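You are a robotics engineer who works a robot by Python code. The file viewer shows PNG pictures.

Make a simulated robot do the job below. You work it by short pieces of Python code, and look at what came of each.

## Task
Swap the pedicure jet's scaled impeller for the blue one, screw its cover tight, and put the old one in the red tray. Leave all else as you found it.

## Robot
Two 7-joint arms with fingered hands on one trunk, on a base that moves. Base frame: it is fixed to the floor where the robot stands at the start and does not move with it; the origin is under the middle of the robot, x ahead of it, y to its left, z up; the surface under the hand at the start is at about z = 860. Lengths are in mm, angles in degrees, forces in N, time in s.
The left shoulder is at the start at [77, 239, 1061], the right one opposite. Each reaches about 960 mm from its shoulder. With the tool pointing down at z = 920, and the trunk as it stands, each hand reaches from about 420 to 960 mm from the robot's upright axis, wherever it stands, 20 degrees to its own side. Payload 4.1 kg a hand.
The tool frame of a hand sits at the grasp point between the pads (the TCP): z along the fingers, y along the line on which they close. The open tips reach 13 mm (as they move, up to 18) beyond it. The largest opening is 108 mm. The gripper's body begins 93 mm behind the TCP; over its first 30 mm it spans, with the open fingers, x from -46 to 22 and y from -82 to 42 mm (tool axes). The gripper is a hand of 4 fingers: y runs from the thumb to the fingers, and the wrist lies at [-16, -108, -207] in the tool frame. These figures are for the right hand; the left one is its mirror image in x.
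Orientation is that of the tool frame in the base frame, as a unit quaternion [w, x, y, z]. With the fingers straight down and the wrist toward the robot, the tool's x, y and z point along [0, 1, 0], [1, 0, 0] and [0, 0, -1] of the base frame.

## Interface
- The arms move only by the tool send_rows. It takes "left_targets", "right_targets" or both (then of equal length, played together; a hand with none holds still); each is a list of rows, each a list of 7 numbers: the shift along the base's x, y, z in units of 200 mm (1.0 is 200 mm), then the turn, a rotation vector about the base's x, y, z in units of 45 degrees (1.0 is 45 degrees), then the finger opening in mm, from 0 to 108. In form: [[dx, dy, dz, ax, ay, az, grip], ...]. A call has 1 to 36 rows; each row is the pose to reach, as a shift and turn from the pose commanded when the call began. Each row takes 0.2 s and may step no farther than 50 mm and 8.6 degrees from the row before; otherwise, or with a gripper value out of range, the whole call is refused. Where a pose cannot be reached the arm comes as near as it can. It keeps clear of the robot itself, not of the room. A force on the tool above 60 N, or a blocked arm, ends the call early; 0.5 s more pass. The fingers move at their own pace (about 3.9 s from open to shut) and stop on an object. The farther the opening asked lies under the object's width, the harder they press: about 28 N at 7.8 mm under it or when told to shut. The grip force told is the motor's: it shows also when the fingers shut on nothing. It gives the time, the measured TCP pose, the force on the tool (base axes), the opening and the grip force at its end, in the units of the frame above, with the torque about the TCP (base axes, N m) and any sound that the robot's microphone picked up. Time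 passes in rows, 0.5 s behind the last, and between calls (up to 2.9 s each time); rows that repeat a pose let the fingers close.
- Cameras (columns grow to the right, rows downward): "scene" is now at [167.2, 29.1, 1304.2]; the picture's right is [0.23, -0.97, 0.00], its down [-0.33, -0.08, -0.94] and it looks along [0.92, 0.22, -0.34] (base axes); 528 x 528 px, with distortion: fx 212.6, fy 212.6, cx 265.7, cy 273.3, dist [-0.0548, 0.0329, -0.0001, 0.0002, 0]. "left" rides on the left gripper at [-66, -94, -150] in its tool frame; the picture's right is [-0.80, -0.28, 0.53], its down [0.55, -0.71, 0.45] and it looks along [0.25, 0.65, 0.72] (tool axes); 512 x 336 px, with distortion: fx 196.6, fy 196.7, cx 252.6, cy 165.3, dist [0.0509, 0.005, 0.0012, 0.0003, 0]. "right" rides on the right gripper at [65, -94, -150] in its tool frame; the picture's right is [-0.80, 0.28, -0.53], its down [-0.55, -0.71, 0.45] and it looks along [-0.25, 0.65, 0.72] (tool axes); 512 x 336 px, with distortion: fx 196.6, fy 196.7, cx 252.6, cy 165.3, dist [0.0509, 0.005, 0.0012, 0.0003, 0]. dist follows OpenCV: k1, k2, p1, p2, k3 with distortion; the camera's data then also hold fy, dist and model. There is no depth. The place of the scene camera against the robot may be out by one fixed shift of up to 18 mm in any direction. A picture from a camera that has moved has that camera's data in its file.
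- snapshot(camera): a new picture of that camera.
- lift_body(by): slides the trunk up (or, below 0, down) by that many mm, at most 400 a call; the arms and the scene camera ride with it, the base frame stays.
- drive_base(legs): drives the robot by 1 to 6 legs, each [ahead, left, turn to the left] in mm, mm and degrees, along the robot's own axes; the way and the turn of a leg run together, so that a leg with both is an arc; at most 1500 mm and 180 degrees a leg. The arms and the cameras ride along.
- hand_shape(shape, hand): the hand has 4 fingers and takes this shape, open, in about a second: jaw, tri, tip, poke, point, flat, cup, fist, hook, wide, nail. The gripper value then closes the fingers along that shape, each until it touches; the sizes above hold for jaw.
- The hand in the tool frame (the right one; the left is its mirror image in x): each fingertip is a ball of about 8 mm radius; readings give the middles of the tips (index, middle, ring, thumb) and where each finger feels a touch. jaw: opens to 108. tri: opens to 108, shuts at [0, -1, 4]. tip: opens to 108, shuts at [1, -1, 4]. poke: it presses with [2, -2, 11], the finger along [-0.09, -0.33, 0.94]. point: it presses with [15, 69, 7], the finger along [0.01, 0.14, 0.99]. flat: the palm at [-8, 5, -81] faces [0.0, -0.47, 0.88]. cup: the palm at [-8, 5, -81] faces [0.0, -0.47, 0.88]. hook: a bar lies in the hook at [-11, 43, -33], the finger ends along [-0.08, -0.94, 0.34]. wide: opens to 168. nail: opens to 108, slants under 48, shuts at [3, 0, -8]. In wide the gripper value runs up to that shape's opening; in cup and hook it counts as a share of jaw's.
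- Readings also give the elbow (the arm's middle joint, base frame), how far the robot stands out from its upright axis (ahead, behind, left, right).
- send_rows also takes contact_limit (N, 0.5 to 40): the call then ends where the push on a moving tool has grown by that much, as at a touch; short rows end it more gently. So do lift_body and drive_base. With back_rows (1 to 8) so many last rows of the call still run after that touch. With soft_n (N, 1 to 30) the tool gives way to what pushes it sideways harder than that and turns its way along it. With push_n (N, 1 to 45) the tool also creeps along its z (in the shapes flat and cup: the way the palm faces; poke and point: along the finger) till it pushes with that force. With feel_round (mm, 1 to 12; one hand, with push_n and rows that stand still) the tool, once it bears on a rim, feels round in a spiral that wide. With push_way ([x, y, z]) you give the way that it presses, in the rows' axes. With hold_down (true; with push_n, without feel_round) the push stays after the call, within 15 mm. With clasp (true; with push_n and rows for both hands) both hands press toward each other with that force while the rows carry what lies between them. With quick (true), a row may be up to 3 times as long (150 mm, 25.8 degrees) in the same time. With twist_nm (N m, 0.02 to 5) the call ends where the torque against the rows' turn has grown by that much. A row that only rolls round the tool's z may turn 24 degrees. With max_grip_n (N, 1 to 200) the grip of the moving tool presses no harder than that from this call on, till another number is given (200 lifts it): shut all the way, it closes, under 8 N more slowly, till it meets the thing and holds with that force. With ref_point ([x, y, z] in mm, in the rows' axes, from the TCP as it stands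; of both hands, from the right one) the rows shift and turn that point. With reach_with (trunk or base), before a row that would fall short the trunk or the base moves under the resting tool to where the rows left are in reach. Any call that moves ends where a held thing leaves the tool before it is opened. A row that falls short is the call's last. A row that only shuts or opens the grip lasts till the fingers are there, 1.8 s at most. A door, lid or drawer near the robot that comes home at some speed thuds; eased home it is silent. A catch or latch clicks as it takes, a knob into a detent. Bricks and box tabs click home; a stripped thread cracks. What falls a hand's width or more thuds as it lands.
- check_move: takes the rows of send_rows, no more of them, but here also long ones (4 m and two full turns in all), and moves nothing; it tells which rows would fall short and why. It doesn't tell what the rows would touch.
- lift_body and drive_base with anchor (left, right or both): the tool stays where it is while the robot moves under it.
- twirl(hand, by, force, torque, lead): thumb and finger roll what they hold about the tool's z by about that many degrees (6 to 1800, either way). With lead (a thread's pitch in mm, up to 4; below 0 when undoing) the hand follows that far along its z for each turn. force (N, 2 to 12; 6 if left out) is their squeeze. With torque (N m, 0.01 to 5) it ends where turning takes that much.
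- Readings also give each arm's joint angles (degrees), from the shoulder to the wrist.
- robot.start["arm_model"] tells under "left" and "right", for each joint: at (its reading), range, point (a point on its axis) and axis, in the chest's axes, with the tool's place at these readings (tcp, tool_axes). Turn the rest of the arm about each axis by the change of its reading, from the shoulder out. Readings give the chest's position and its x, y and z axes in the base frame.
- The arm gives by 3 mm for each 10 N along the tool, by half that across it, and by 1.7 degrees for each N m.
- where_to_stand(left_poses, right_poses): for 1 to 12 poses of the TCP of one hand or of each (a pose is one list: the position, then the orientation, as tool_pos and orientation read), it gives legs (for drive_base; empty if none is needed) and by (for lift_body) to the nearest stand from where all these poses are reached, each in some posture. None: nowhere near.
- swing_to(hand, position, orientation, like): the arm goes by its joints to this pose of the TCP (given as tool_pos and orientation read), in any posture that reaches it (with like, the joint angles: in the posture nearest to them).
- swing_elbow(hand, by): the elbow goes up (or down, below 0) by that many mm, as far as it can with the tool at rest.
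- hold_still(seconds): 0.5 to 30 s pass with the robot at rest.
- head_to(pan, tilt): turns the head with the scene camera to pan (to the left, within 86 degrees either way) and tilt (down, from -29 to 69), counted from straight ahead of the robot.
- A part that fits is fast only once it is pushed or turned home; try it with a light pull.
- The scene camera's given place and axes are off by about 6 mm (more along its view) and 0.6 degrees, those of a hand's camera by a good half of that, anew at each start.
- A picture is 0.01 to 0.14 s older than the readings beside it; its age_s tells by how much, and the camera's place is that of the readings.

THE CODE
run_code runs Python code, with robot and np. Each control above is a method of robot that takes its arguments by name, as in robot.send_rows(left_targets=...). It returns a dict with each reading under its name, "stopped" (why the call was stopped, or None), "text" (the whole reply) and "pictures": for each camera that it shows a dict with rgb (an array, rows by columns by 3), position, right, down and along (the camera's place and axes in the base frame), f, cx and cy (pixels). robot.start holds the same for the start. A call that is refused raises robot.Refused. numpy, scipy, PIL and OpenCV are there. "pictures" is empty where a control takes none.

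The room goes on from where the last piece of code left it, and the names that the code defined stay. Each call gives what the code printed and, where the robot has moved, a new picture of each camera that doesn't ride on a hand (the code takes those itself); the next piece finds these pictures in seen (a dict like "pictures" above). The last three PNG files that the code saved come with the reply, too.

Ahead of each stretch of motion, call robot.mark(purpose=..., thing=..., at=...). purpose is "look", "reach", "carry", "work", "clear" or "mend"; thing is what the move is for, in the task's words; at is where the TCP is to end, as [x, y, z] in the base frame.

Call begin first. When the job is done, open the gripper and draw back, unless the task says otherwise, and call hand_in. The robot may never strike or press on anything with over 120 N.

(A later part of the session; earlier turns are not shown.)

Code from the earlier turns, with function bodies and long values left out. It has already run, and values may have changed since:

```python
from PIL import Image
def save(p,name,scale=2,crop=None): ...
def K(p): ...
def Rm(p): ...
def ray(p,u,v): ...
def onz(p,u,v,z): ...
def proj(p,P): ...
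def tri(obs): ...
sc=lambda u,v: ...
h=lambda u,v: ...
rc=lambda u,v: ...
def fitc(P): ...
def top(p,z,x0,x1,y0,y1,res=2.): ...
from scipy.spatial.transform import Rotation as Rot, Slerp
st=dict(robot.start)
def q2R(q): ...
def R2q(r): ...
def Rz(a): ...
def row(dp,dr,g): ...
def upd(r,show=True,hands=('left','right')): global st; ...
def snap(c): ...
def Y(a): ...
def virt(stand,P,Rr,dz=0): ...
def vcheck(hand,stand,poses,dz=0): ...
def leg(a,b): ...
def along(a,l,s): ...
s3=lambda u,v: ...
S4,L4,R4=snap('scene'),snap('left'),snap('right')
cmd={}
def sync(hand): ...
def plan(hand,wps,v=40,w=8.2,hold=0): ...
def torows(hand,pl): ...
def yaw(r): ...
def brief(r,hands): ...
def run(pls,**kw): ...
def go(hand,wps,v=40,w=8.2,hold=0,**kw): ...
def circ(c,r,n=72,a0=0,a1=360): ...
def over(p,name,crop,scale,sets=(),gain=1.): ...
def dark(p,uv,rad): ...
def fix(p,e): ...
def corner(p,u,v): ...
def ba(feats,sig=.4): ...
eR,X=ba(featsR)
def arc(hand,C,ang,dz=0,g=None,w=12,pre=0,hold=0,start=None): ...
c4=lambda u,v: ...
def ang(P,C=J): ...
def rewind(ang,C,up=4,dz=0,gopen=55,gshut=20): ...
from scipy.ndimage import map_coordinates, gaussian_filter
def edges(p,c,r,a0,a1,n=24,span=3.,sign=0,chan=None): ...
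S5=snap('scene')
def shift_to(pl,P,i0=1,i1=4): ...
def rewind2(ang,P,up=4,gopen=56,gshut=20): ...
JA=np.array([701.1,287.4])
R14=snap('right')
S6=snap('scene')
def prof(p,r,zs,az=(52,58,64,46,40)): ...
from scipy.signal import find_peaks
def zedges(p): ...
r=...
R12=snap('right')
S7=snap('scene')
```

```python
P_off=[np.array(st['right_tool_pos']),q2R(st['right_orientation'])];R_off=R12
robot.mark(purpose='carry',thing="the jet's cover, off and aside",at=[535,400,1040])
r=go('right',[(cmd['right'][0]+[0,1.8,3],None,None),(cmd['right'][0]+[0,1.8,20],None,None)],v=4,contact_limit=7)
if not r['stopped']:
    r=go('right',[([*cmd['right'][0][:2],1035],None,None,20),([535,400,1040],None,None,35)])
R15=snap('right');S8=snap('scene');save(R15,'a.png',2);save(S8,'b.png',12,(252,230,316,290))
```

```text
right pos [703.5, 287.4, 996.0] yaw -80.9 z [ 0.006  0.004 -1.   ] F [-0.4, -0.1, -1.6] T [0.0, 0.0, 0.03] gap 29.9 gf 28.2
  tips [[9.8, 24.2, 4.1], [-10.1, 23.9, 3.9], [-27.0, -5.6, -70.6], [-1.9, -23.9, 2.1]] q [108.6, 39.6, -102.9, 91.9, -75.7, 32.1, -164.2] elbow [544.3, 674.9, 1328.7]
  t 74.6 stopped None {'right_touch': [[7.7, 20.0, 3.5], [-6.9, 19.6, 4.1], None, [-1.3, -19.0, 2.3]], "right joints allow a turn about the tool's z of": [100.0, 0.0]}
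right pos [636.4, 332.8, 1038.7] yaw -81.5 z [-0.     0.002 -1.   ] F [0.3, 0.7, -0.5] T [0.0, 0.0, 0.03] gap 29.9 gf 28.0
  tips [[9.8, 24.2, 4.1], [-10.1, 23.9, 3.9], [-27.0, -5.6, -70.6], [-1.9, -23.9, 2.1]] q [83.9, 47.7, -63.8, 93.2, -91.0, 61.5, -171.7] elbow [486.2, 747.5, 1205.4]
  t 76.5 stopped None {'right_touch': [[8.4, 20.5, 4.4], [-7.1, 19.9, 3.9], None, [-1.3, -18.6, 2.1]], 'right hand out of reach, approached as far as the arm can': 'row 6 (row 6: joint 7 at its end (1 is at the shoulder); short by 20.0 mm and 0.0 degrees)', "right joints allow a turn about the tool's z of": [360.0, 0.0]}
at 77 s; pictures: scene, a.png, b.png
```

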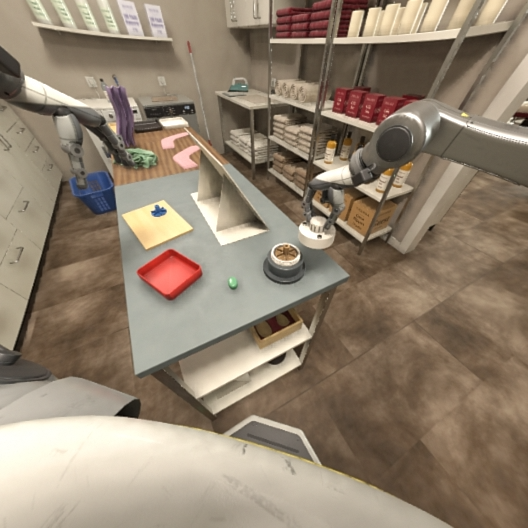

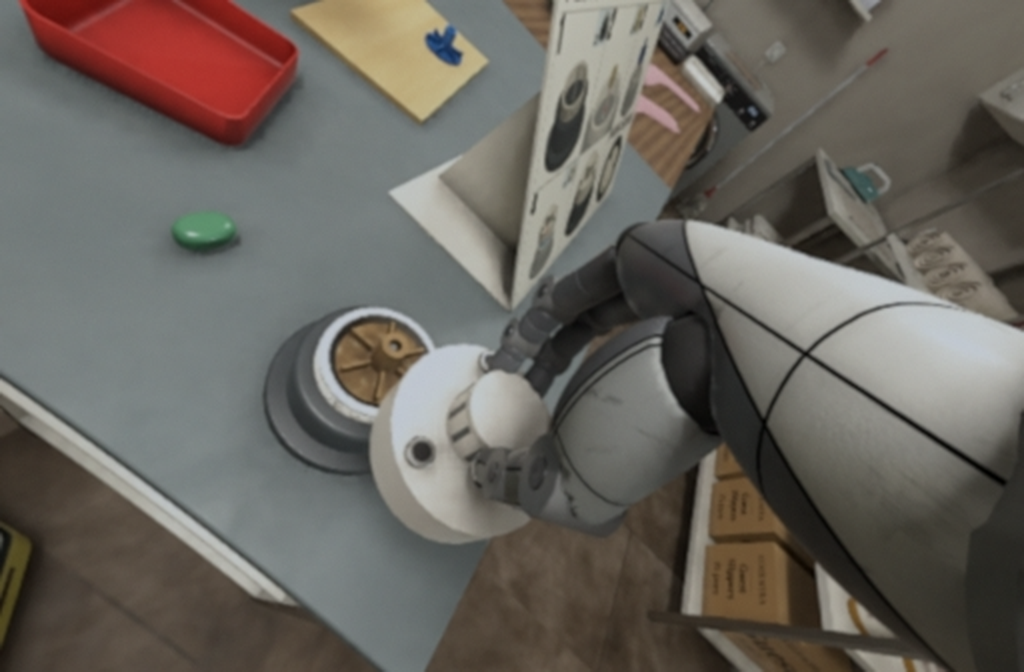

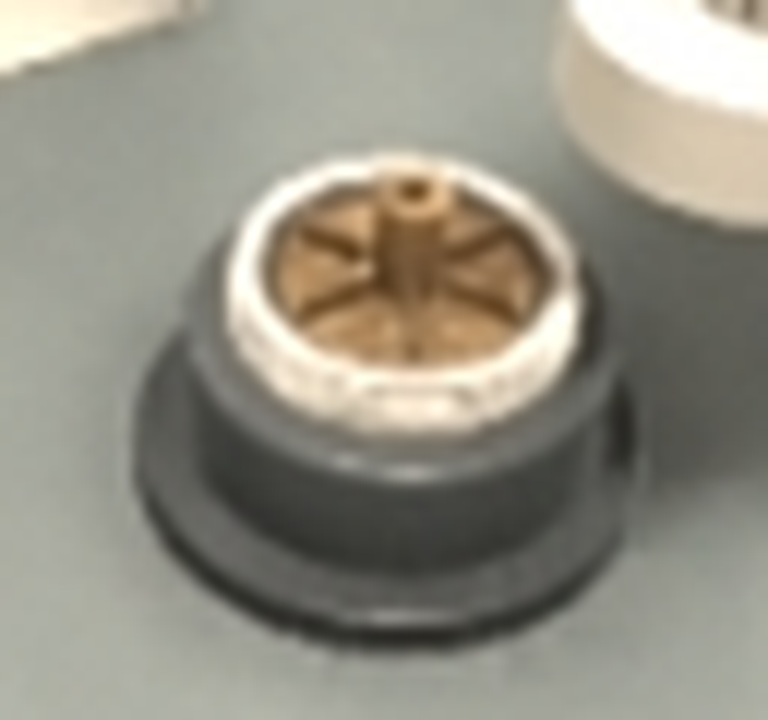

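```python
def truecmd(hand):
    r=robot.check_move(**{hand+'_targets':[[0,0,0,0,0,0,cmd[hand][2]]]})
    k=[k for k in r if 'fingertips' in k][0];T=np.array(r[k])
    return (T-q2R(st[hand+'_orientation']).apply(st[hand+'_fingertips'])).mean(0)
print(truecmd('right'),st['right_tool_pos'],truecmd('left'),st['left_tool_pos'])
sync('right')
pl=plan('right',[([555,370,1040],Y(-120),None)],v=25)
c=robot.check_move(right_targets=torows('right',pl))['text'];print(c)
if c.startswith('every'):
    robot.mark(purpose='carry',thing="the jet's cover, off and aside",at=[555,370,1040])
    r=run({'right':pl})
R16=snap('right');save(R16,'a.png',2)
print(proj(fix(R16,eR),[*JA,930]))
over(fix(R15,eR),'b.png',(140,140,230,230),10,[circ([*JA,950],9,24),circ([*JA,930],41),circ([*JA,918],31)],1.3)
```

```text
[ 637.781  331.957 1039.135] [636.4, 332.8, 1038.7] [1034.557   77.453 1159.513] [1034.2, 76.5, 1158.7]
every row is in reach
right fingertips at the last pose, as now bent (base frame): [[553.0, 343.0, 1036.0], [536.0, 353.0, 1036.0], [535.0, 387.0, 1111.0], [567.0, 391.0, 1038.0]]
right pos [555.5, 368.1, 1039.4] yaw -119.7 z [ 0.007  0.002 -1.   ] F [-0.5, -0.4, -0.6] T [-0.01, 0.03, -0.01] gap 29.9 gf 28.0
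  tips [[9.8, 24.2, 4.1], [-10.1, 23.9, 3.9], [-27.0, -5.6, -70.6], [-1.9, -23.9, 2.1]] q [87.8, 54.8, -67.7, 98.7, -107.4, 70.0, -130.7] elbow [479.5, 783.8, 1236.0]
  t 78.0 stopped None {'right_touch': [[7.7, 20.2, 4.0], [-6.6, 20.3, 4.6], None, [-1.1, -19.3, 1.9]], "right joints allow a turn about the tool's z of": [340.0, -20.0]}
[[ 71.772 164.48 ]]
at 78 s; pictures: scene, a.png, b.png
```

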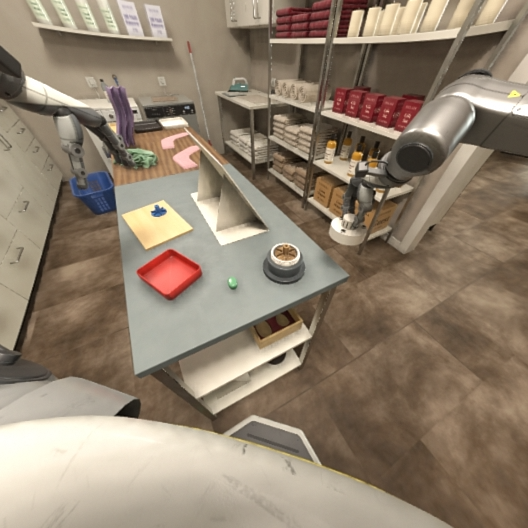

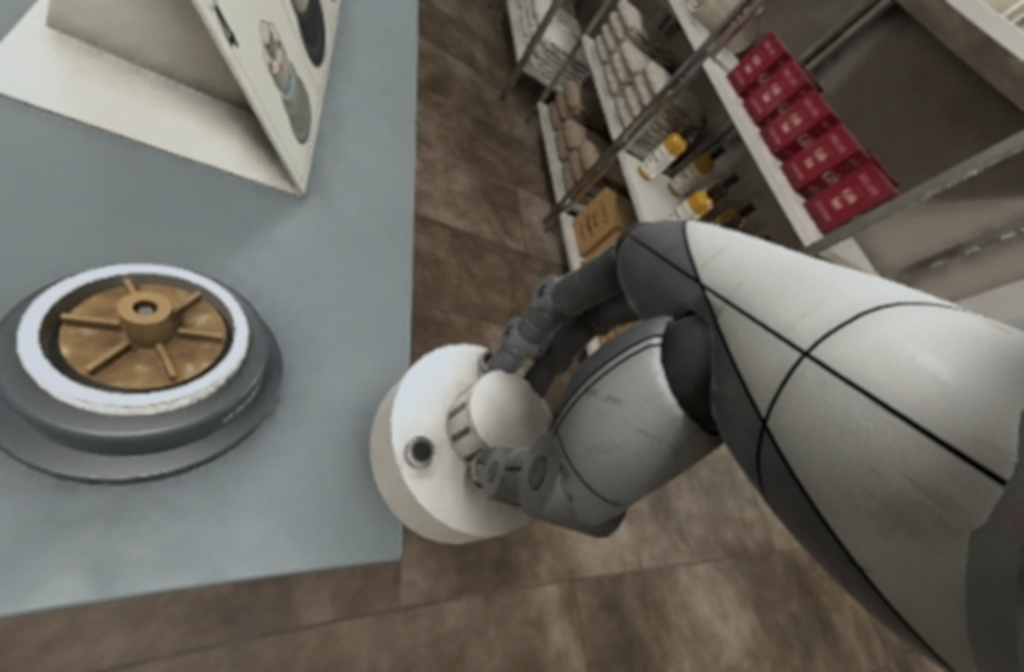

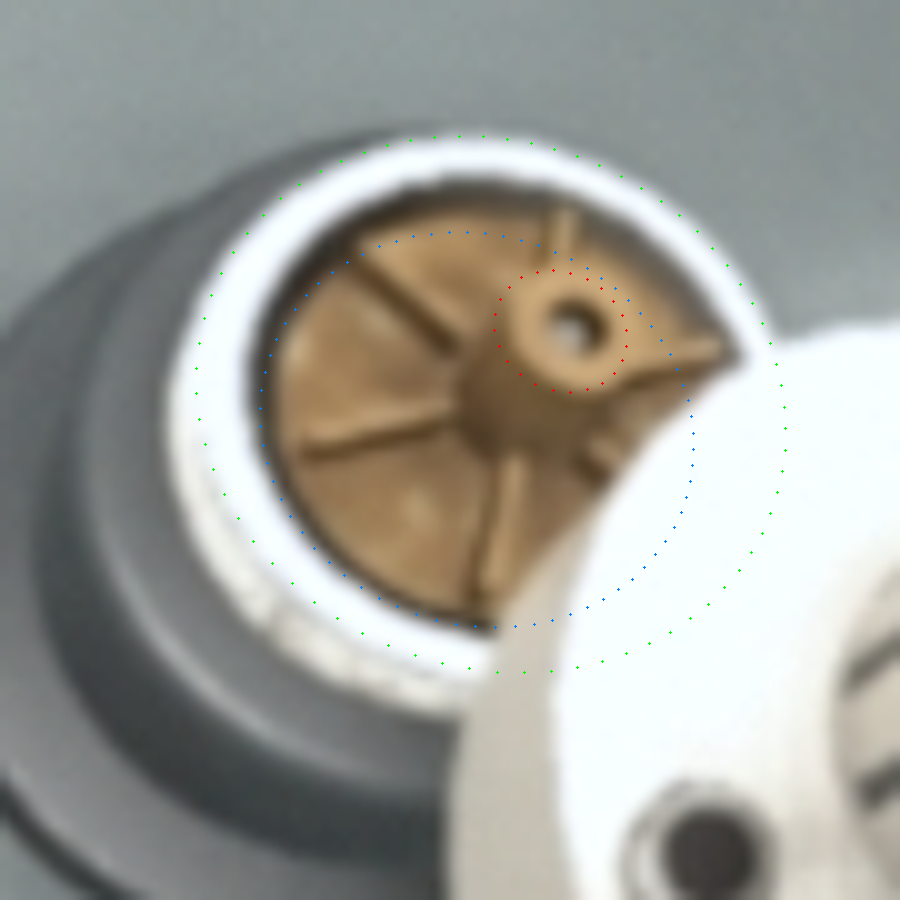

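```python
print('hub top',tri([(fix(R15,eR),140+57.8-.5,140+32.7-.5),(fix(R16,eR),*h(145,307))]))
for z in (950,953,956): print(z,onz(fix(R15,eR),140+57.8-.5,140+32.7-.5,z),onz(fix(R16,eR),*h(145,307),z))
from scipy.interpolate import CubicSpline,PchipInterpolator
def curve(hand,wps,v=40,w=8,hold=0):
    # smooth path through waypoints (pos, Rot, grip)
    p,r_,g=cmd[hand];W=[(p,r_,g)]
    for P,Rr,G in wps: W.append((np.array(P,float),W[-1][1] if Rr is None else Rr,W[-1][2] if G is None else G))
    t=[0]
    for a,b in zip(W,W[1:]): t.append(t[-1]+max(np.linalg.norm(b[0]-a[0])/v,np.degrees((b[1]*a[1].inv()).magnitude())/w))
    f=PchipInterpolator(t,[x[0] for x in W]);sl=Slerp(t,Rot.concatenate([x[1] for x in W]))
    n=int(np.ceil(t[-1]))
    while True:
        ts=np.linspace(0,t[-1],n+1)
        if np.linalg.norm(np.diff(f(ts),axis=0),axis=1).max()<48: break
        n+=1
    out=[(f(s),sl(min(s,t[-1])),float(np.interp(s,t,[x[2] for x in W]))) for s in ts[1:]]
    return out+[out[-1]]*hold
def ok(hand,pl):
    c=robot.check_move(**{hand+'_targets':torows(hand,pl)})['text']
    if not c.startswith('every'): print(c)
    return c.startswith('every')
sync('left')
pl=curve('left',[([880,235,1085],Y(-146),75),([*JA,990],Y(-155),42)],v=35,hold=1)
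if ok('left',pl):
    robot.mark(purpose='reach',thing='the scaled impeller',at=[*JA,948])
    upd(robot.hand_shape(shape='tri',hand='left'),False)
    r=run({'left':pl})
L5=snap('left');save(L5,'a.png',2);R17=snap('right');save(R17,'b.png',2)
```

```text
hub top (array([700.1, 283.3, 947.3]), [0.4, 0.4])
950 [699.805 285.443 950.   ] [699.841 284.305 950.   ]
953 [699.674 287.266 953.   ] [699.286 285.896 953.   ]
956 [699.543 289.088 956.   ] [698.73  287.487 956.   ]
left hand would fall short: row 5, 6, 7, 8, 9 (row 5: joint 4 at its end (1 is at the shoulder); short by 28.0 mm and 1.0 degrees; another posture of the arm reaches the last pose; with reach_with the robot looks for a place from which the rows are in reach)
left fingertips at the last pose, as now bent (base frame): [[643.0, 271.0, 986.0], [650.0, 254.0, 986.0], [658.0, 237.0, 990.0], [760.0, 309.0, 988.0]]
at 78 s; pictures: scene, a.png, b.png
```

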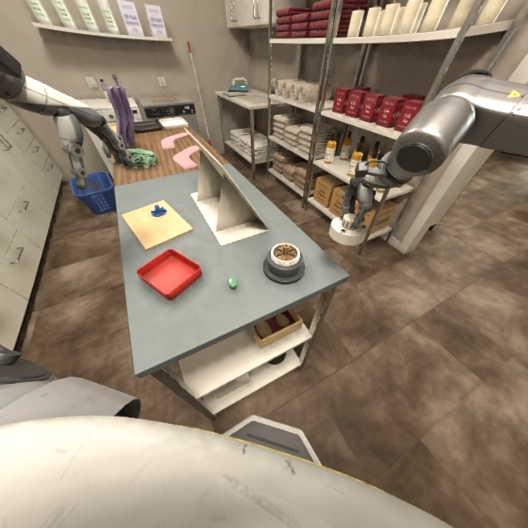

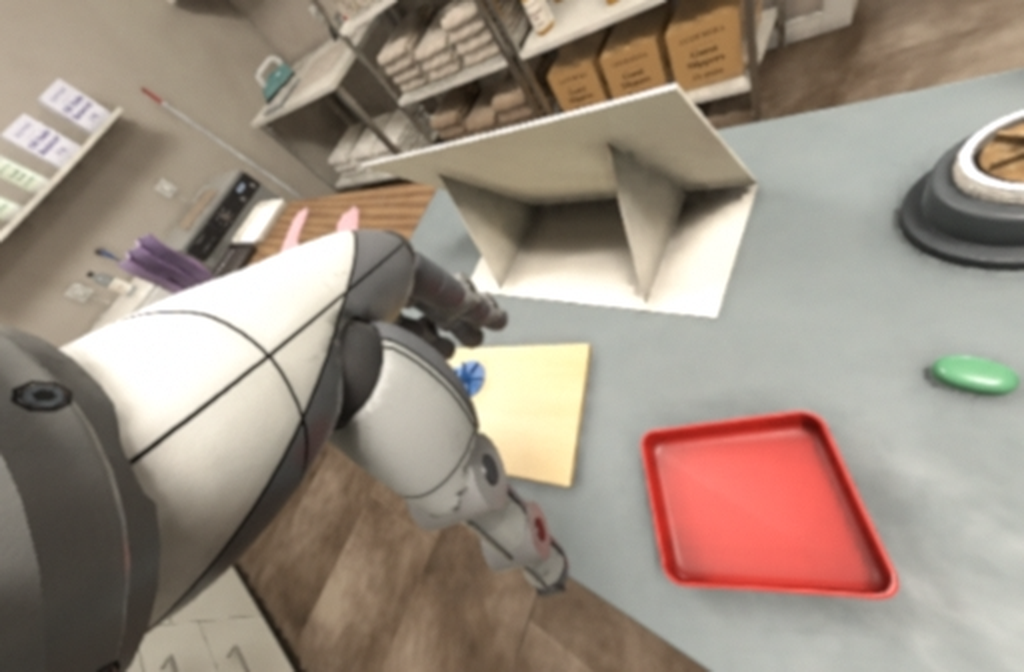

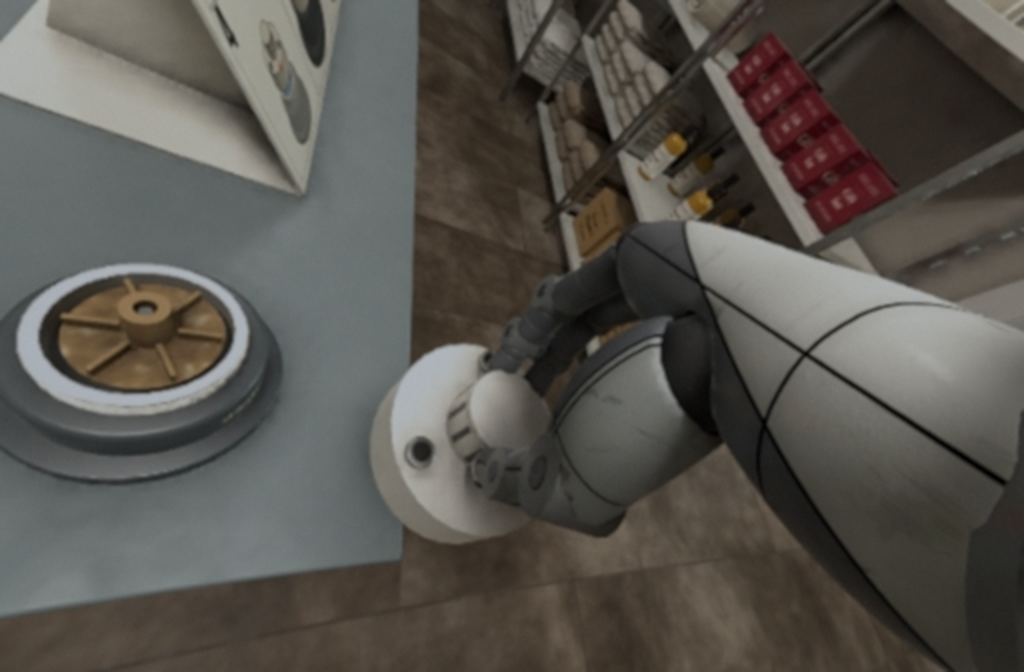

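```python
for mid,ym,ye in [([880,220,1070],-165,-165),([880,220,1060],-175,-170),([880,215,1050],-180,-180),([890,200,1040],-170,-170)]:
    pl=curve('left',[(mid,Y(ym),60),([*JA,990],Y(ye),42)],v=35,hold=1)
    print(mid,ym,ye,ok('left',pl))
```

```text
[880, 220, 1070] -165 -165 True
[880, 220, 1060] -175 -170 True
[880, 215, 1050] -180 -180 True
[890, 200, 1040] -170 -170 True
at 78 s; pictures: scene
```

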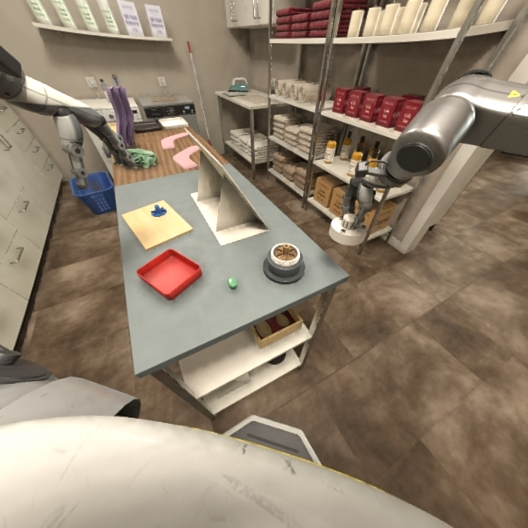

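```python
robot.mark(purpose='reach',thing='the scaled impeller',at=[*JA,948])
upd(robot.hand_shape(shape='tri',hand='left'),False)
pl=curve('left',[([880,220,1070],Y(-168),60),([*JA,985],Y(-168),40)],v=35,hold=1)
r=run({'left':pl})
L5=snap('left');save(L5,'a.png',2);R17=snap('right');save(R17,'b.png',2)
print(truecmd('left'))
```

```text
left pos [701.4, 290.0, 986.8] yaw -167.8 z [-0.003  0.003 -1.   ] F [-0.3, -0.7, -0.2] T [0.03, -0.05, -0.01] gap 39.9 gf 0.1
  tips [[-10.6, 27.3, 3.8], [9.9, 27.6, 3.9], [26.6, -8.3, -59.4], [2.2, -28.2, 3.6]] q [55.7, 44.4, -43.5, 128.5, 52.1, -89.2, 49.1] elbow [1087.8, 164.4, 1044.5]
  t 83.0 stopped None {'right_touch': [[8.0, 19.9, 4.5], [-8.6, 19.9, 4.5], None, [-0.5, -19.1, 2.3]], "left joints allow a turn about the tool's z of": [200.0, -70.0]}
[701.977 288.868 985.235]
at 83 s; pictures: scene, a.png, b.png
```

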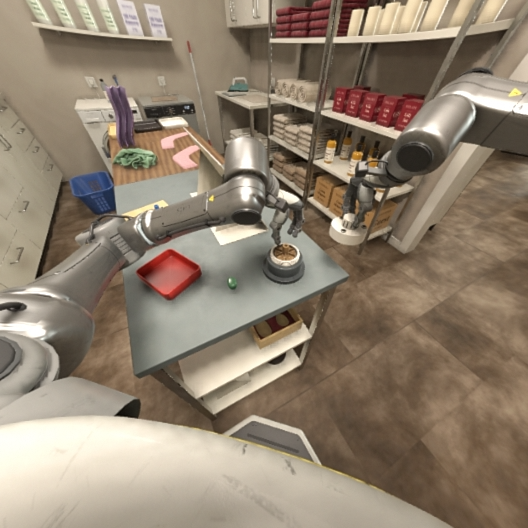

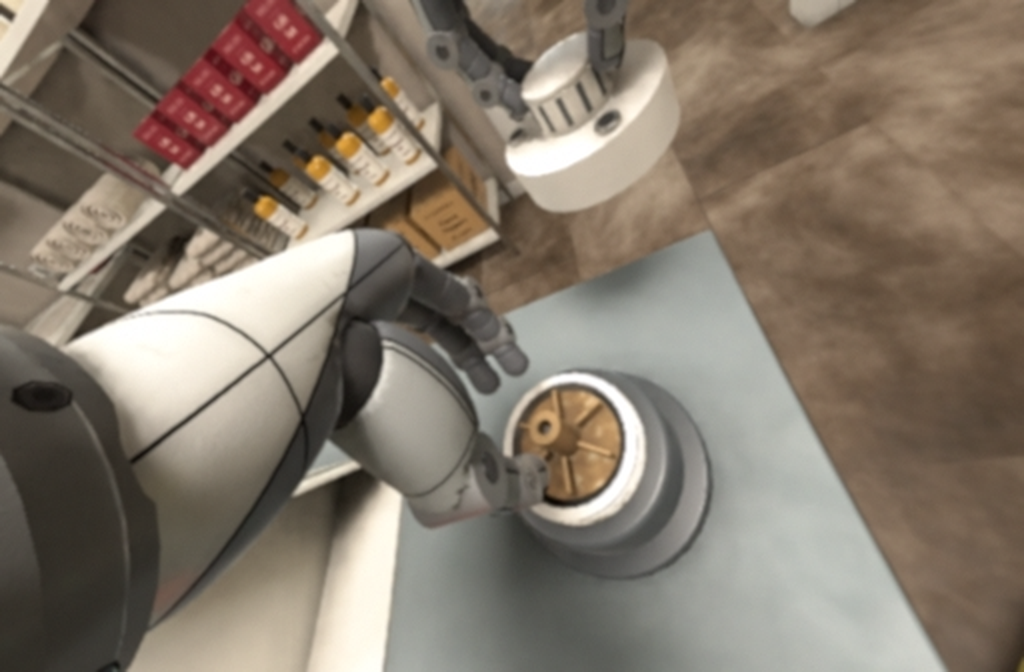

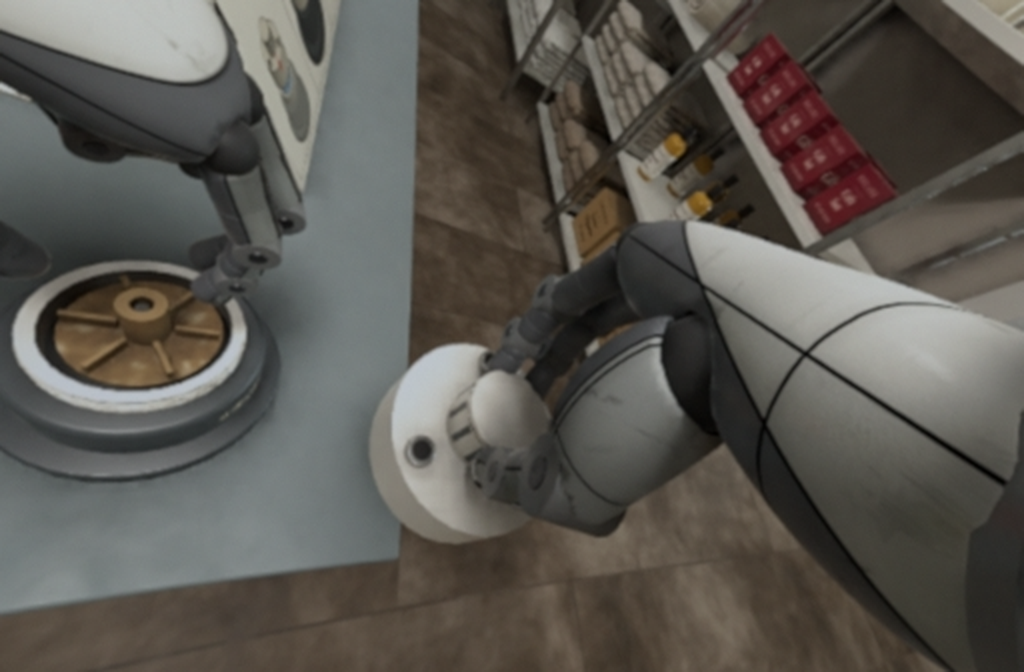

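```python
def tipsW(hand,s=None):
    s=s or st;return q2R(s[hand+'_orientation']).apply(s[hand+'_fingertips'])+s[hand+'_tool_pos']
def ball(p,c,r=8):
    d=c-p['position'];d/=np.linalg.norm(d);a=np.cross(d,[0,0,1]);a/=np.linalg.norm(a);b=np.cross(d,a)
    t=np.linspace(0,2*np.pi,30);return c+r*(np.outer(np.cos(t),a)+np.outer(np.sin(t),b))
T=tipsW('left')[[0,1,3]];st5=dict(st)
over(L5,'a.png',(225,160,335,270),9,[circ([*JA,953],9,24),circ([*JA,930],42),np.vstack([ball(L5,c) for c in T])])
q=fix(R17,eR)
over(q,'b.png',(0,105,140,215),8,[circ([*JA,953],9,24),circ([*JA,930],42),np.vstack([ball(q,c) for c in T])],1.4)
```

```text
at 83 s; pictures: a.png, b.png
```

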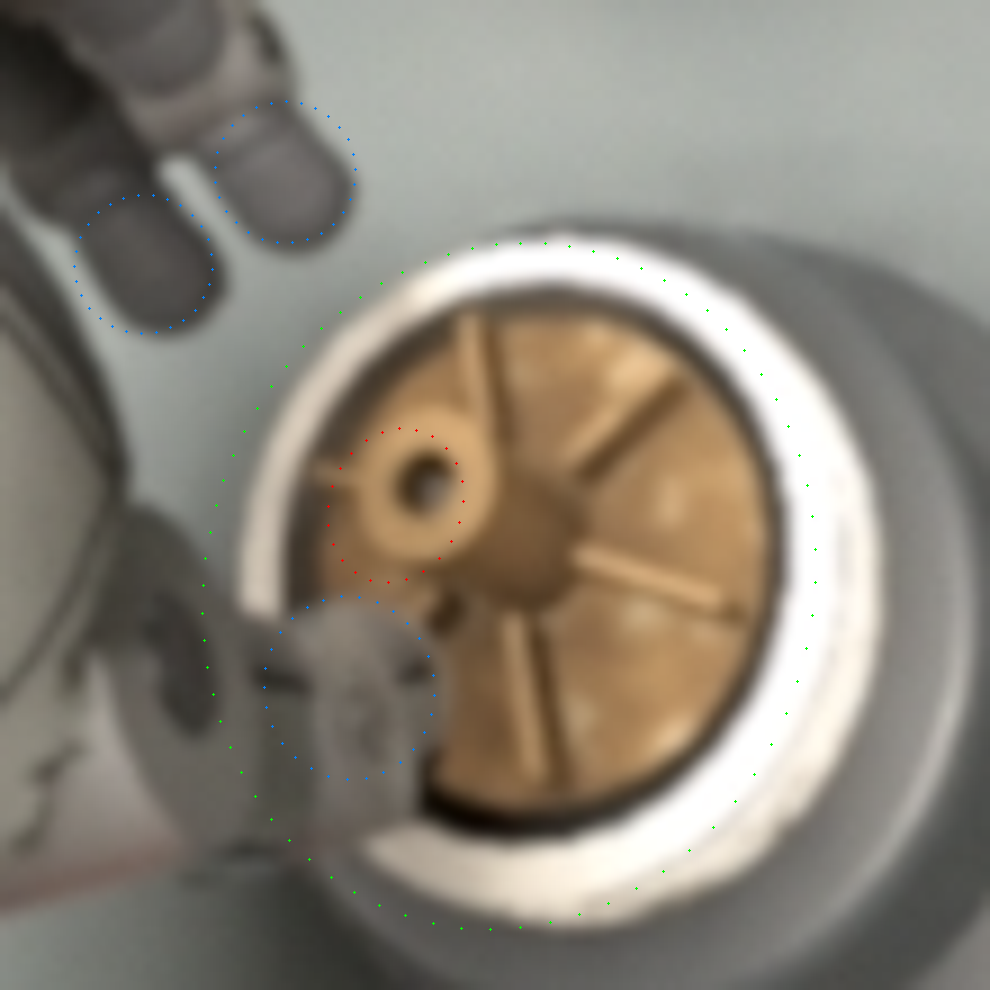

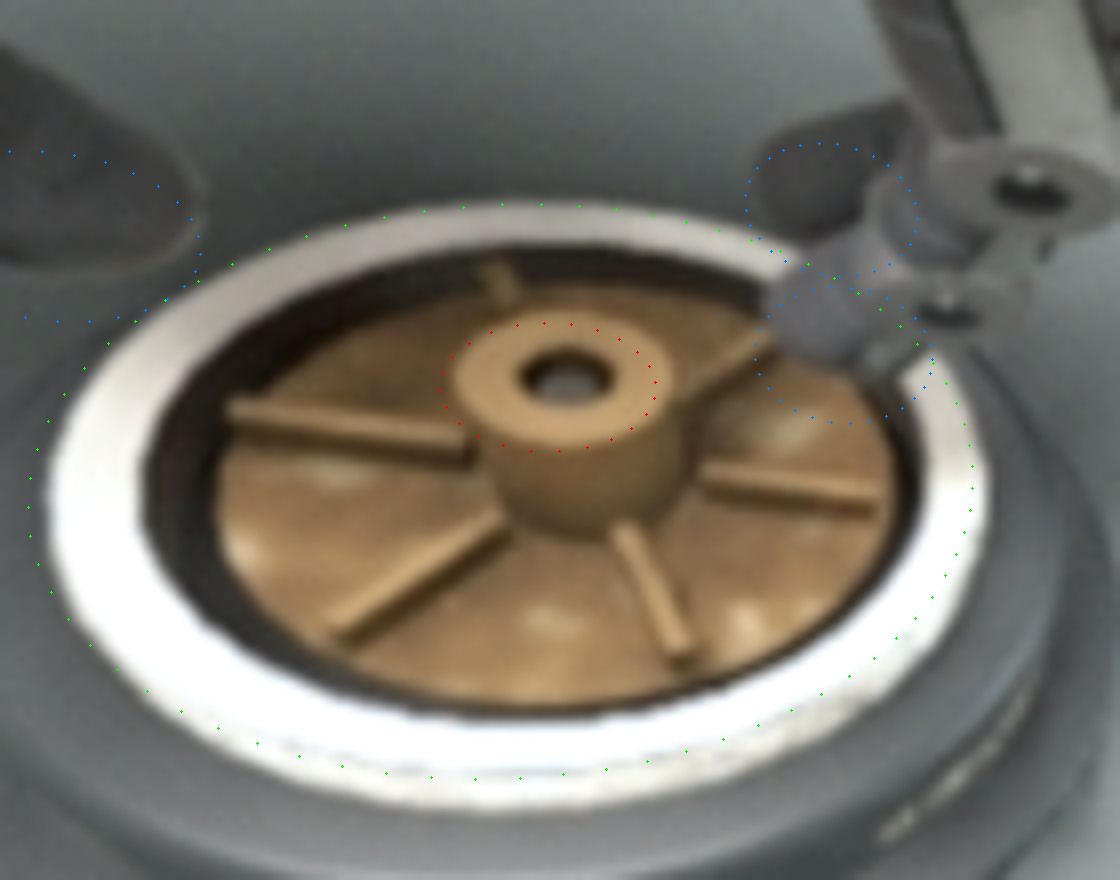

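```python
l9=lambda u,v:(225+u/9-.5,160+v/9-.5);r8=lambda u,v:(u/8-.5,105+v/8-.5)
def fixL(p):
    q=dict(p);q['cx']=p['cx']+.9;q['cy']=p['cy']+.3;return q
for z in (948,950,953,956): print(z,onz(fixL(L5),*l9(427,485),z),onz(q,*r8(565,378),z))
print(tri([(fixL(L5),*l9(427,485)),(q,*r8(565,378))]))
print('vane tips')
for a,b in [((722,600),(328,628)),((665,378),(682,648)),((468,320),(876,490)),((538,775),(228,406))]:
    print(tri([(fixL(L5),*l9(*a)),(q,*r8(*b))]))
print('tips',T)
print(tri([(fixL(L5),*l9(292,183)),(q,*r8(835,305))]),tri([(fixL(L5),*l9(160,270)),(q,*r8(825,180))]))
```

```text
948 [697.417 288.827 948.   ] [701.163 283.371 948.   ]
950 [698.283 289.721 950.   ] [700.782 284.447 950.   ]
953 [699.58  291.061 953.   ] [700.211 286.06  953.   ]
956 [700.878 292.402 956.   ] [699.64  287.673 956.   ]
(array([699.9, 289.7, 955.3]), [2.2, 2.2])
vane tips
(array([715.7, 315.3, 936.4]), [1.6, 1.6])
(array([686.4, 314.1, 931.8]), [1.8, 1.8])
(array([670.3, 290.1, 933.9]), [2.3, 2.3])
(array([729. , 289.5, 937.9]), [2.1, 2.1])
tips [[672.467 294.611 983.102]
 [676.498 274.51  982.939]
 [729.418 293.808 983.122]]
(array([674.3, 292.9, 986.1]), [2.7, 2.7]) (array([677.7, 274.3, 984.8]), [2.2, 2.2])
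at 83 s; pictures: none, as the robot has not moved
```

```python
JL=np.array([699.6,290.8]);sync('left')
r=go('left',[([*JL,949],Y(-168),34)],v=12,hold=1,contact_limit=4)
L6=snap('left');st6=dict(st);T=tipsW('left')[[0,1,3]]
over(fixL(L6),'a.png',(210,140,350,280),7,[circ([*JL,953],9,24),circ([*JL,930],42),np.vstack([ball(L6,c) for c in T])])
R18=snap('right');save(R18,'b.png',7,(0,105,140,215))
```

```text
left pos [700.4, 288.4, 948.1] yaw -167.7 z [ 0.006  0.001 -1.   ] F [0.7, 0.1, -0.3] T [0.01, 0.01, 0.03] gap 34.9 gf 0.0
  tips [[-10.3, 24.8, 3.6], [9.1, 25.0, 3.8], [27.4, -8.8, -58.3], [1.9, -24.6, 2.3]] q [52.3, 43.4, -46.4, 127.4, 47.3, -86.7, 48.1] elbow [1097.2, 169.9, 1016.9]
  t 85.2 stopped None {'right_touch': [[8.0, 19.8, 3.9], [-6.4, 20.1, 4.3], None, [-0.9, -19.2, 2.0]], "left joints allow a turn about the tool's z of": [200.0, -110.0]}
at 85 s; pictures: scene, a.png, b.png
```

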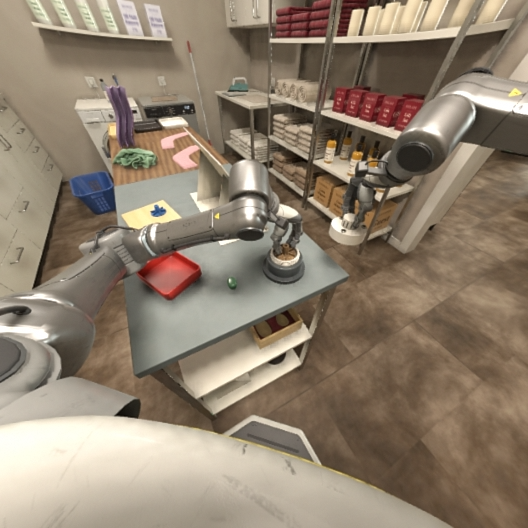

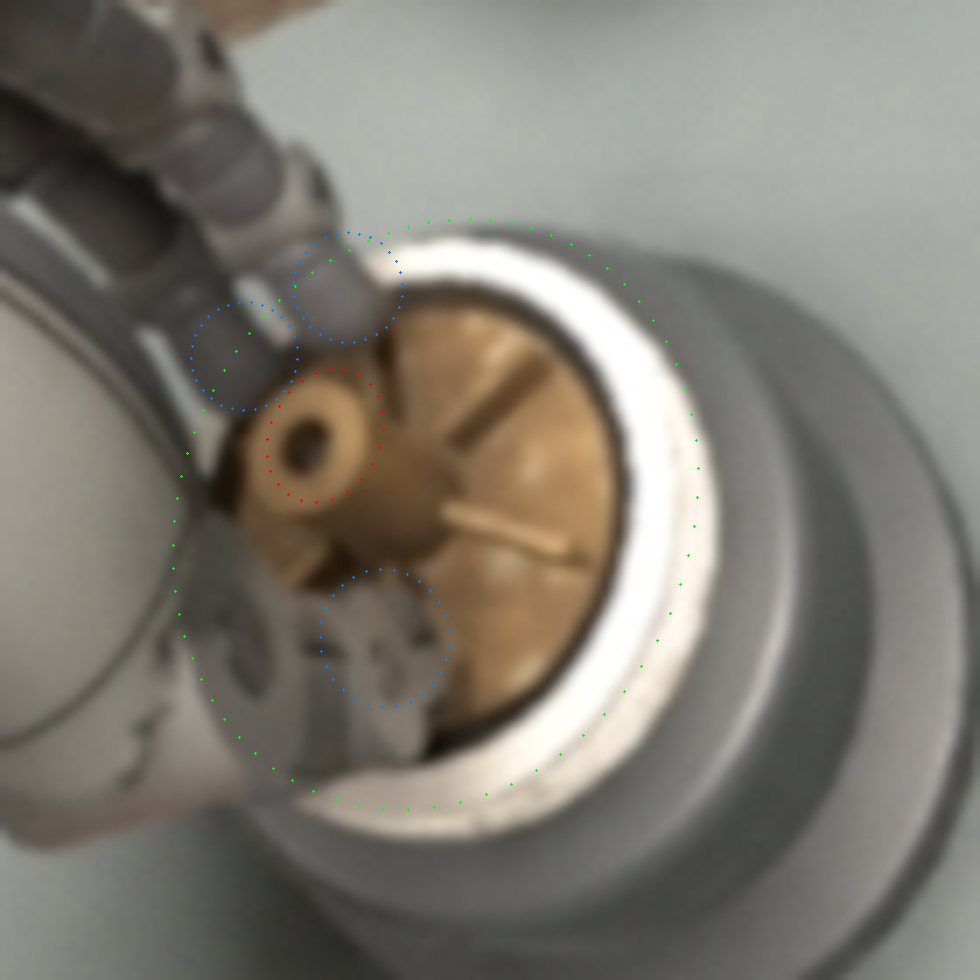

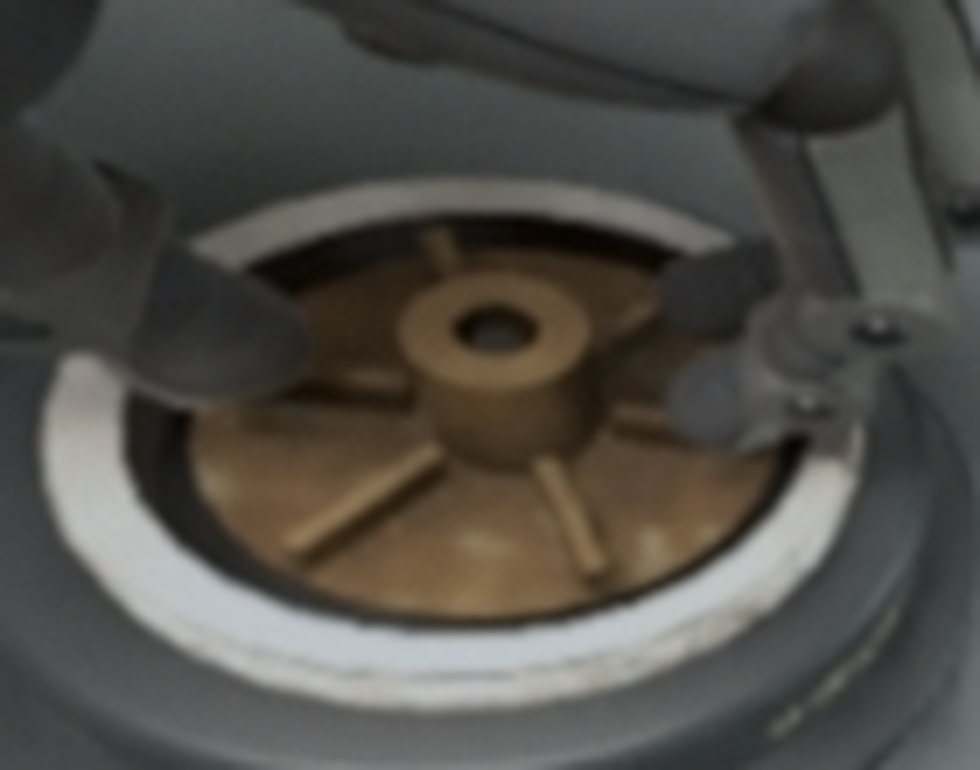

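```python
l7=lambda u,v:(210+u/7-.5,140+v/7-.5);r7=lambda u,v:(u/7-.5,105+v/7-.5)
a=fixL(L6);q=fix(R18,eR)
hub=tri([(a,*l7(307,445)),(q,*r7(495,330))]);print(hub)
print(tri([(a,*l7(347,292)),(q,*r7(730,402))]),tri([(a,*l7(244,358)),(q,*r7(720,290))]),tri([(a,*l7(385,638)),(q,*r7(220,337))]));print(T)
for z in (948,950,953): print(onz(a,*l7(307,445),z))
print(tri([(a,*l7(307,445)),(fixL(L5),*l9(427,485))]))
print(tri([(a,*l7(567,547)),(q,*r7(287,548))]),tri([(a,*l7(535,358)),(q,*r7(597,567))]))
```

```text
(array([700., 287., 953.]), [1.0, 1.0])
(array([674.4, 291. , 944.7]), [1.8, 1.8]) (array([678.4, 272.1, 945.2]), [2.2, 2.2]) (array([725.1, 290.5, 946.9]), [1.7, 1.7])
[[673.992 293.164 944.354]
 [677.944 274.17  944.165]
 [724.85  291.803 945.94 ]]
[697.591 285.274 948.   ]
[698.649 286.409 950.   ]
[700.236 288.112 953.   ]
(array([706.1, 296.1, 965.9]), [1.2, 1.2])
(array([716.2, 312.7, 933.3]), [0.5, 0.5]) (array([686.6, 311.9, 928.1]), [1.1, 1.1])
at 85 s; pictures: none, as the robot has not moved
```

```python
r=go('left',[(None,None,0)],hold=2,max_grip_n=14)
L7=snap('left');R19=snap('right');st7=dict(st)
save(L7,'a.png',6,(210,140,350,280))
if np.linalg.norm(r['left_ft_force'])<4:
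    robot.mark(purpose='carry',thing='the scaled impeller, off its shaft',at=[700.4,288.4,1005])
    p=cmd['left'][0]
    r=go('left',[(p+[0,0,12],None,None,3),(p+[0,0,55],None,None,5)],hold=1,contact_limit=10)
L8=snap('left');R20=snap('right');S9=snap('scene');st8=dict(st)
save(L8,'b.png',6,(210,140,370,300));save(S9,'c.png',12,(252,210,316,290))
```

```text
left pos [700.2, 288.4, 948.1] yaw -167.7 z [ 0.006  0.001 -1.   ] F [-0.7, -0.3, -0.1] T [-0.01, 0.03, 0.03] gap 11.5 gf 9.9
  tips [[-10.6, 10.3, 3.4], [9.7, 8.7, 2.5], [27.5, -6.1, -68.0], [0.0, -14.4, 2.4]] q [52.3, 43.4, -46.4, 127.4, 47.3, -86.7, 48.1] elbow [1098.6, 170.7, 1018.6]
  t 87.5 stopped None {'left_mean force': [-0.5, -0.19, 0.15], 'left_touch': [[-6.4, 7.2, 3.6], [4.7, 5.9, 4.2], None, [0.1, -7.7, 2.2]], 'right_mean force': [0.06, -0.04, -0.56], 'right_touch': [[8.2, 20.4, 4.6], [-8.0, 19.5, 3.8], None, [-0.6, -18.5, 2.7]], "left joints allow a turn about the tool's z of": [200.0, -110.0]}
left pos [700.3, 289.1, 1003.7] yaw -167.7 z [ 0.006  0.001 -1.   ] F [-0.1, 0.6, 0.2] T [0.03, -0.02, 0.02] gap 9.9 gf 12.6
  tips [[-8.7, 10.8, 4.7], [10.1, 8.9, 3.9], [26.5, -4.2, -70.2], [0.0, -14.5, 3.3]] q [57.9, 44.3, -42.6, 128.3, 54.4, -91.1, 49.5] elbow [1087.5, 161.2, 1052.5]
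  t 90.8 stopped None {'left_touch': [[-6.6, 7.0, 3.7], [5.6, 6.8, 4.1], None, [0.1, -8.1, 2.9]], 'right_touch': [[7.8, 20.0, 4.4], [-8.0, 19.9, 3.6], None, [-0.2, -18.8, 4.0]], "left joints allow a turn about the tool's z of": [200.0, -70.0]}
at 91 s; pictures: scene, a.png, b.png, c.png
```

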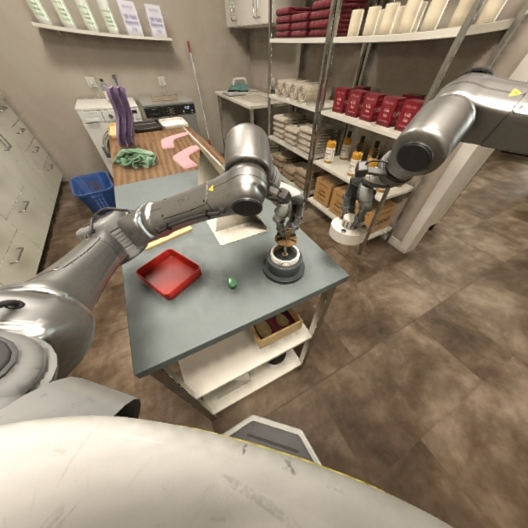

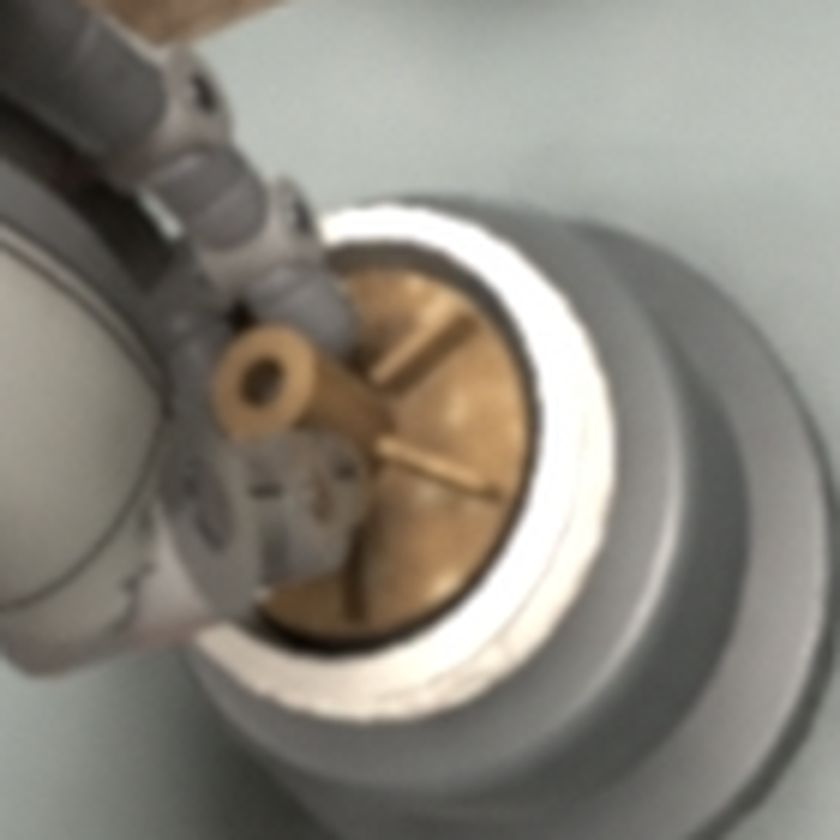

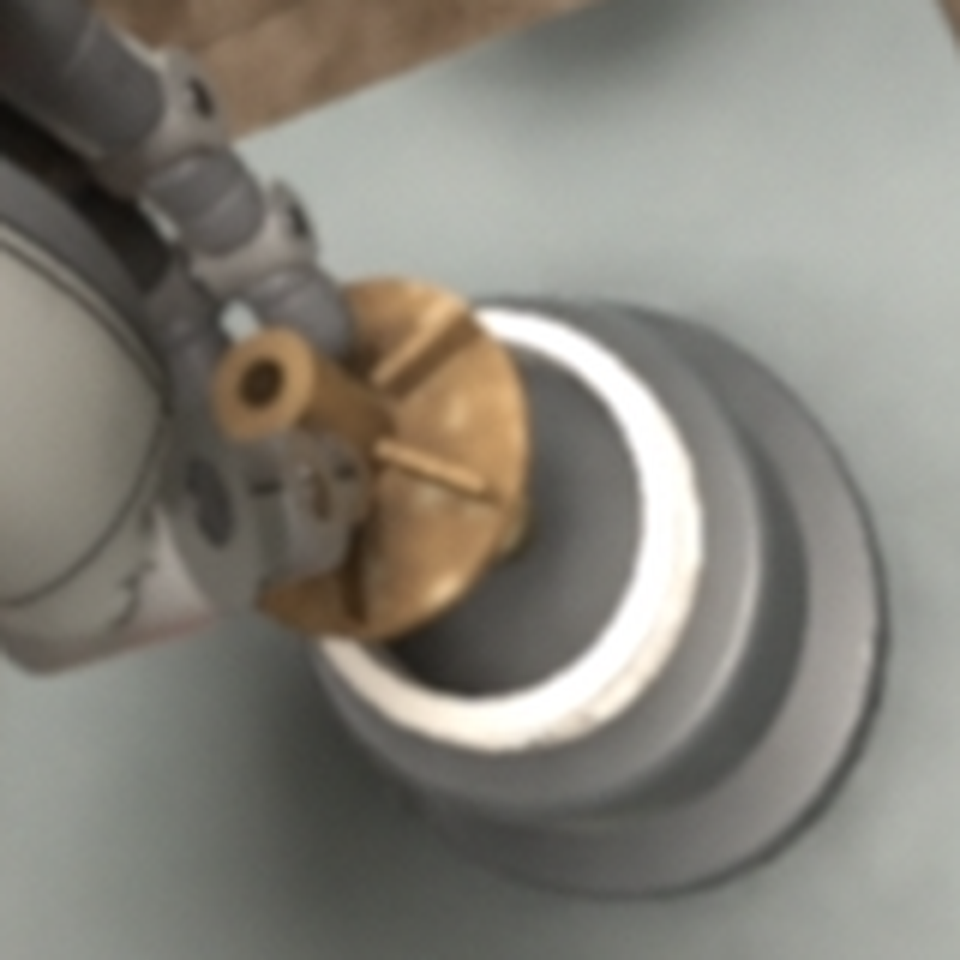

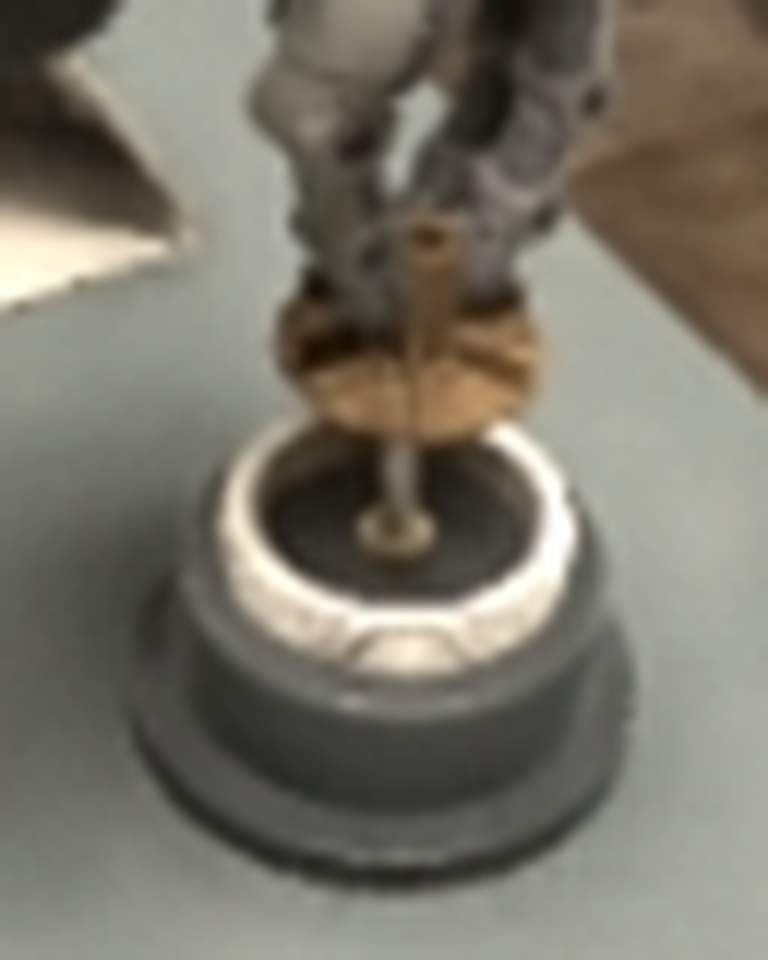

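```python
TR=np.array([1010,140.])
print([onz(fixL(L4),*h(*uv),892) for uv in [(641,434),(823,411),(903,598),(668,590)]])
pl=curve('left',[([860,210,1005],Y(-165),None),([1000,145,965],Y(-150),None),([*TR,915],Y(-148),None)],v=30,hold=0)
if ok('left',pl+[(np.array([*TR,885]),Y(-148),0)]):
    robot.mark(purpose='carry',thing='the scaled impeller, into the red tray',at=[*TR,893])
    r=run({'left':pl})
    L9=snap('left');save(L9,'a.png',2);R21=snap('right');save(R21,'b.png',7,(0,105,140,215));S10=snap('scene')
```

```text
[array([979.876,  47.207, 892.   ]), array([923.119, 185.837, 892.   ]), array([1040.948,  230.784,  892.   ]), array([1101.594,   96.843,  892.   ])]
left pos [1011.5, 137.3, 915.2] yaw -148.3 z [ 0.005 -0.003 -1.   ] F [-0.4, -0.7, -0.3] T [0.03, 0.01, 0.0] gap 9.4 gf 14.5
  tips [[-10.2, 10.5, 3.9], [10.1, 8.9, 3.9], [26.5, -4.2, -70.2], [-0.1, -13.6, 1.8]] q [-7.9, 74.2, 3.3, 141.3, 54.7, -69.3, 37.3] elbow [1442.5, 258.3, 1055.7]
  t 94.9 stopped None {'left_touch': [[-6.6, 6.3, 3.5], [4.9, 5.7, 3.6], None, [-0.6, -8.0, 3.5]], 'right_touch': [[8.1, 20.2, 3.9], [-7.2, 19.8, 4.1], None, [-0.9, -18.8, 1.6]], "left joints allow a turn about the tool's z of": [230.0, -10.0]}
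at 95 s; pictures: scene, a.png, b.png
```

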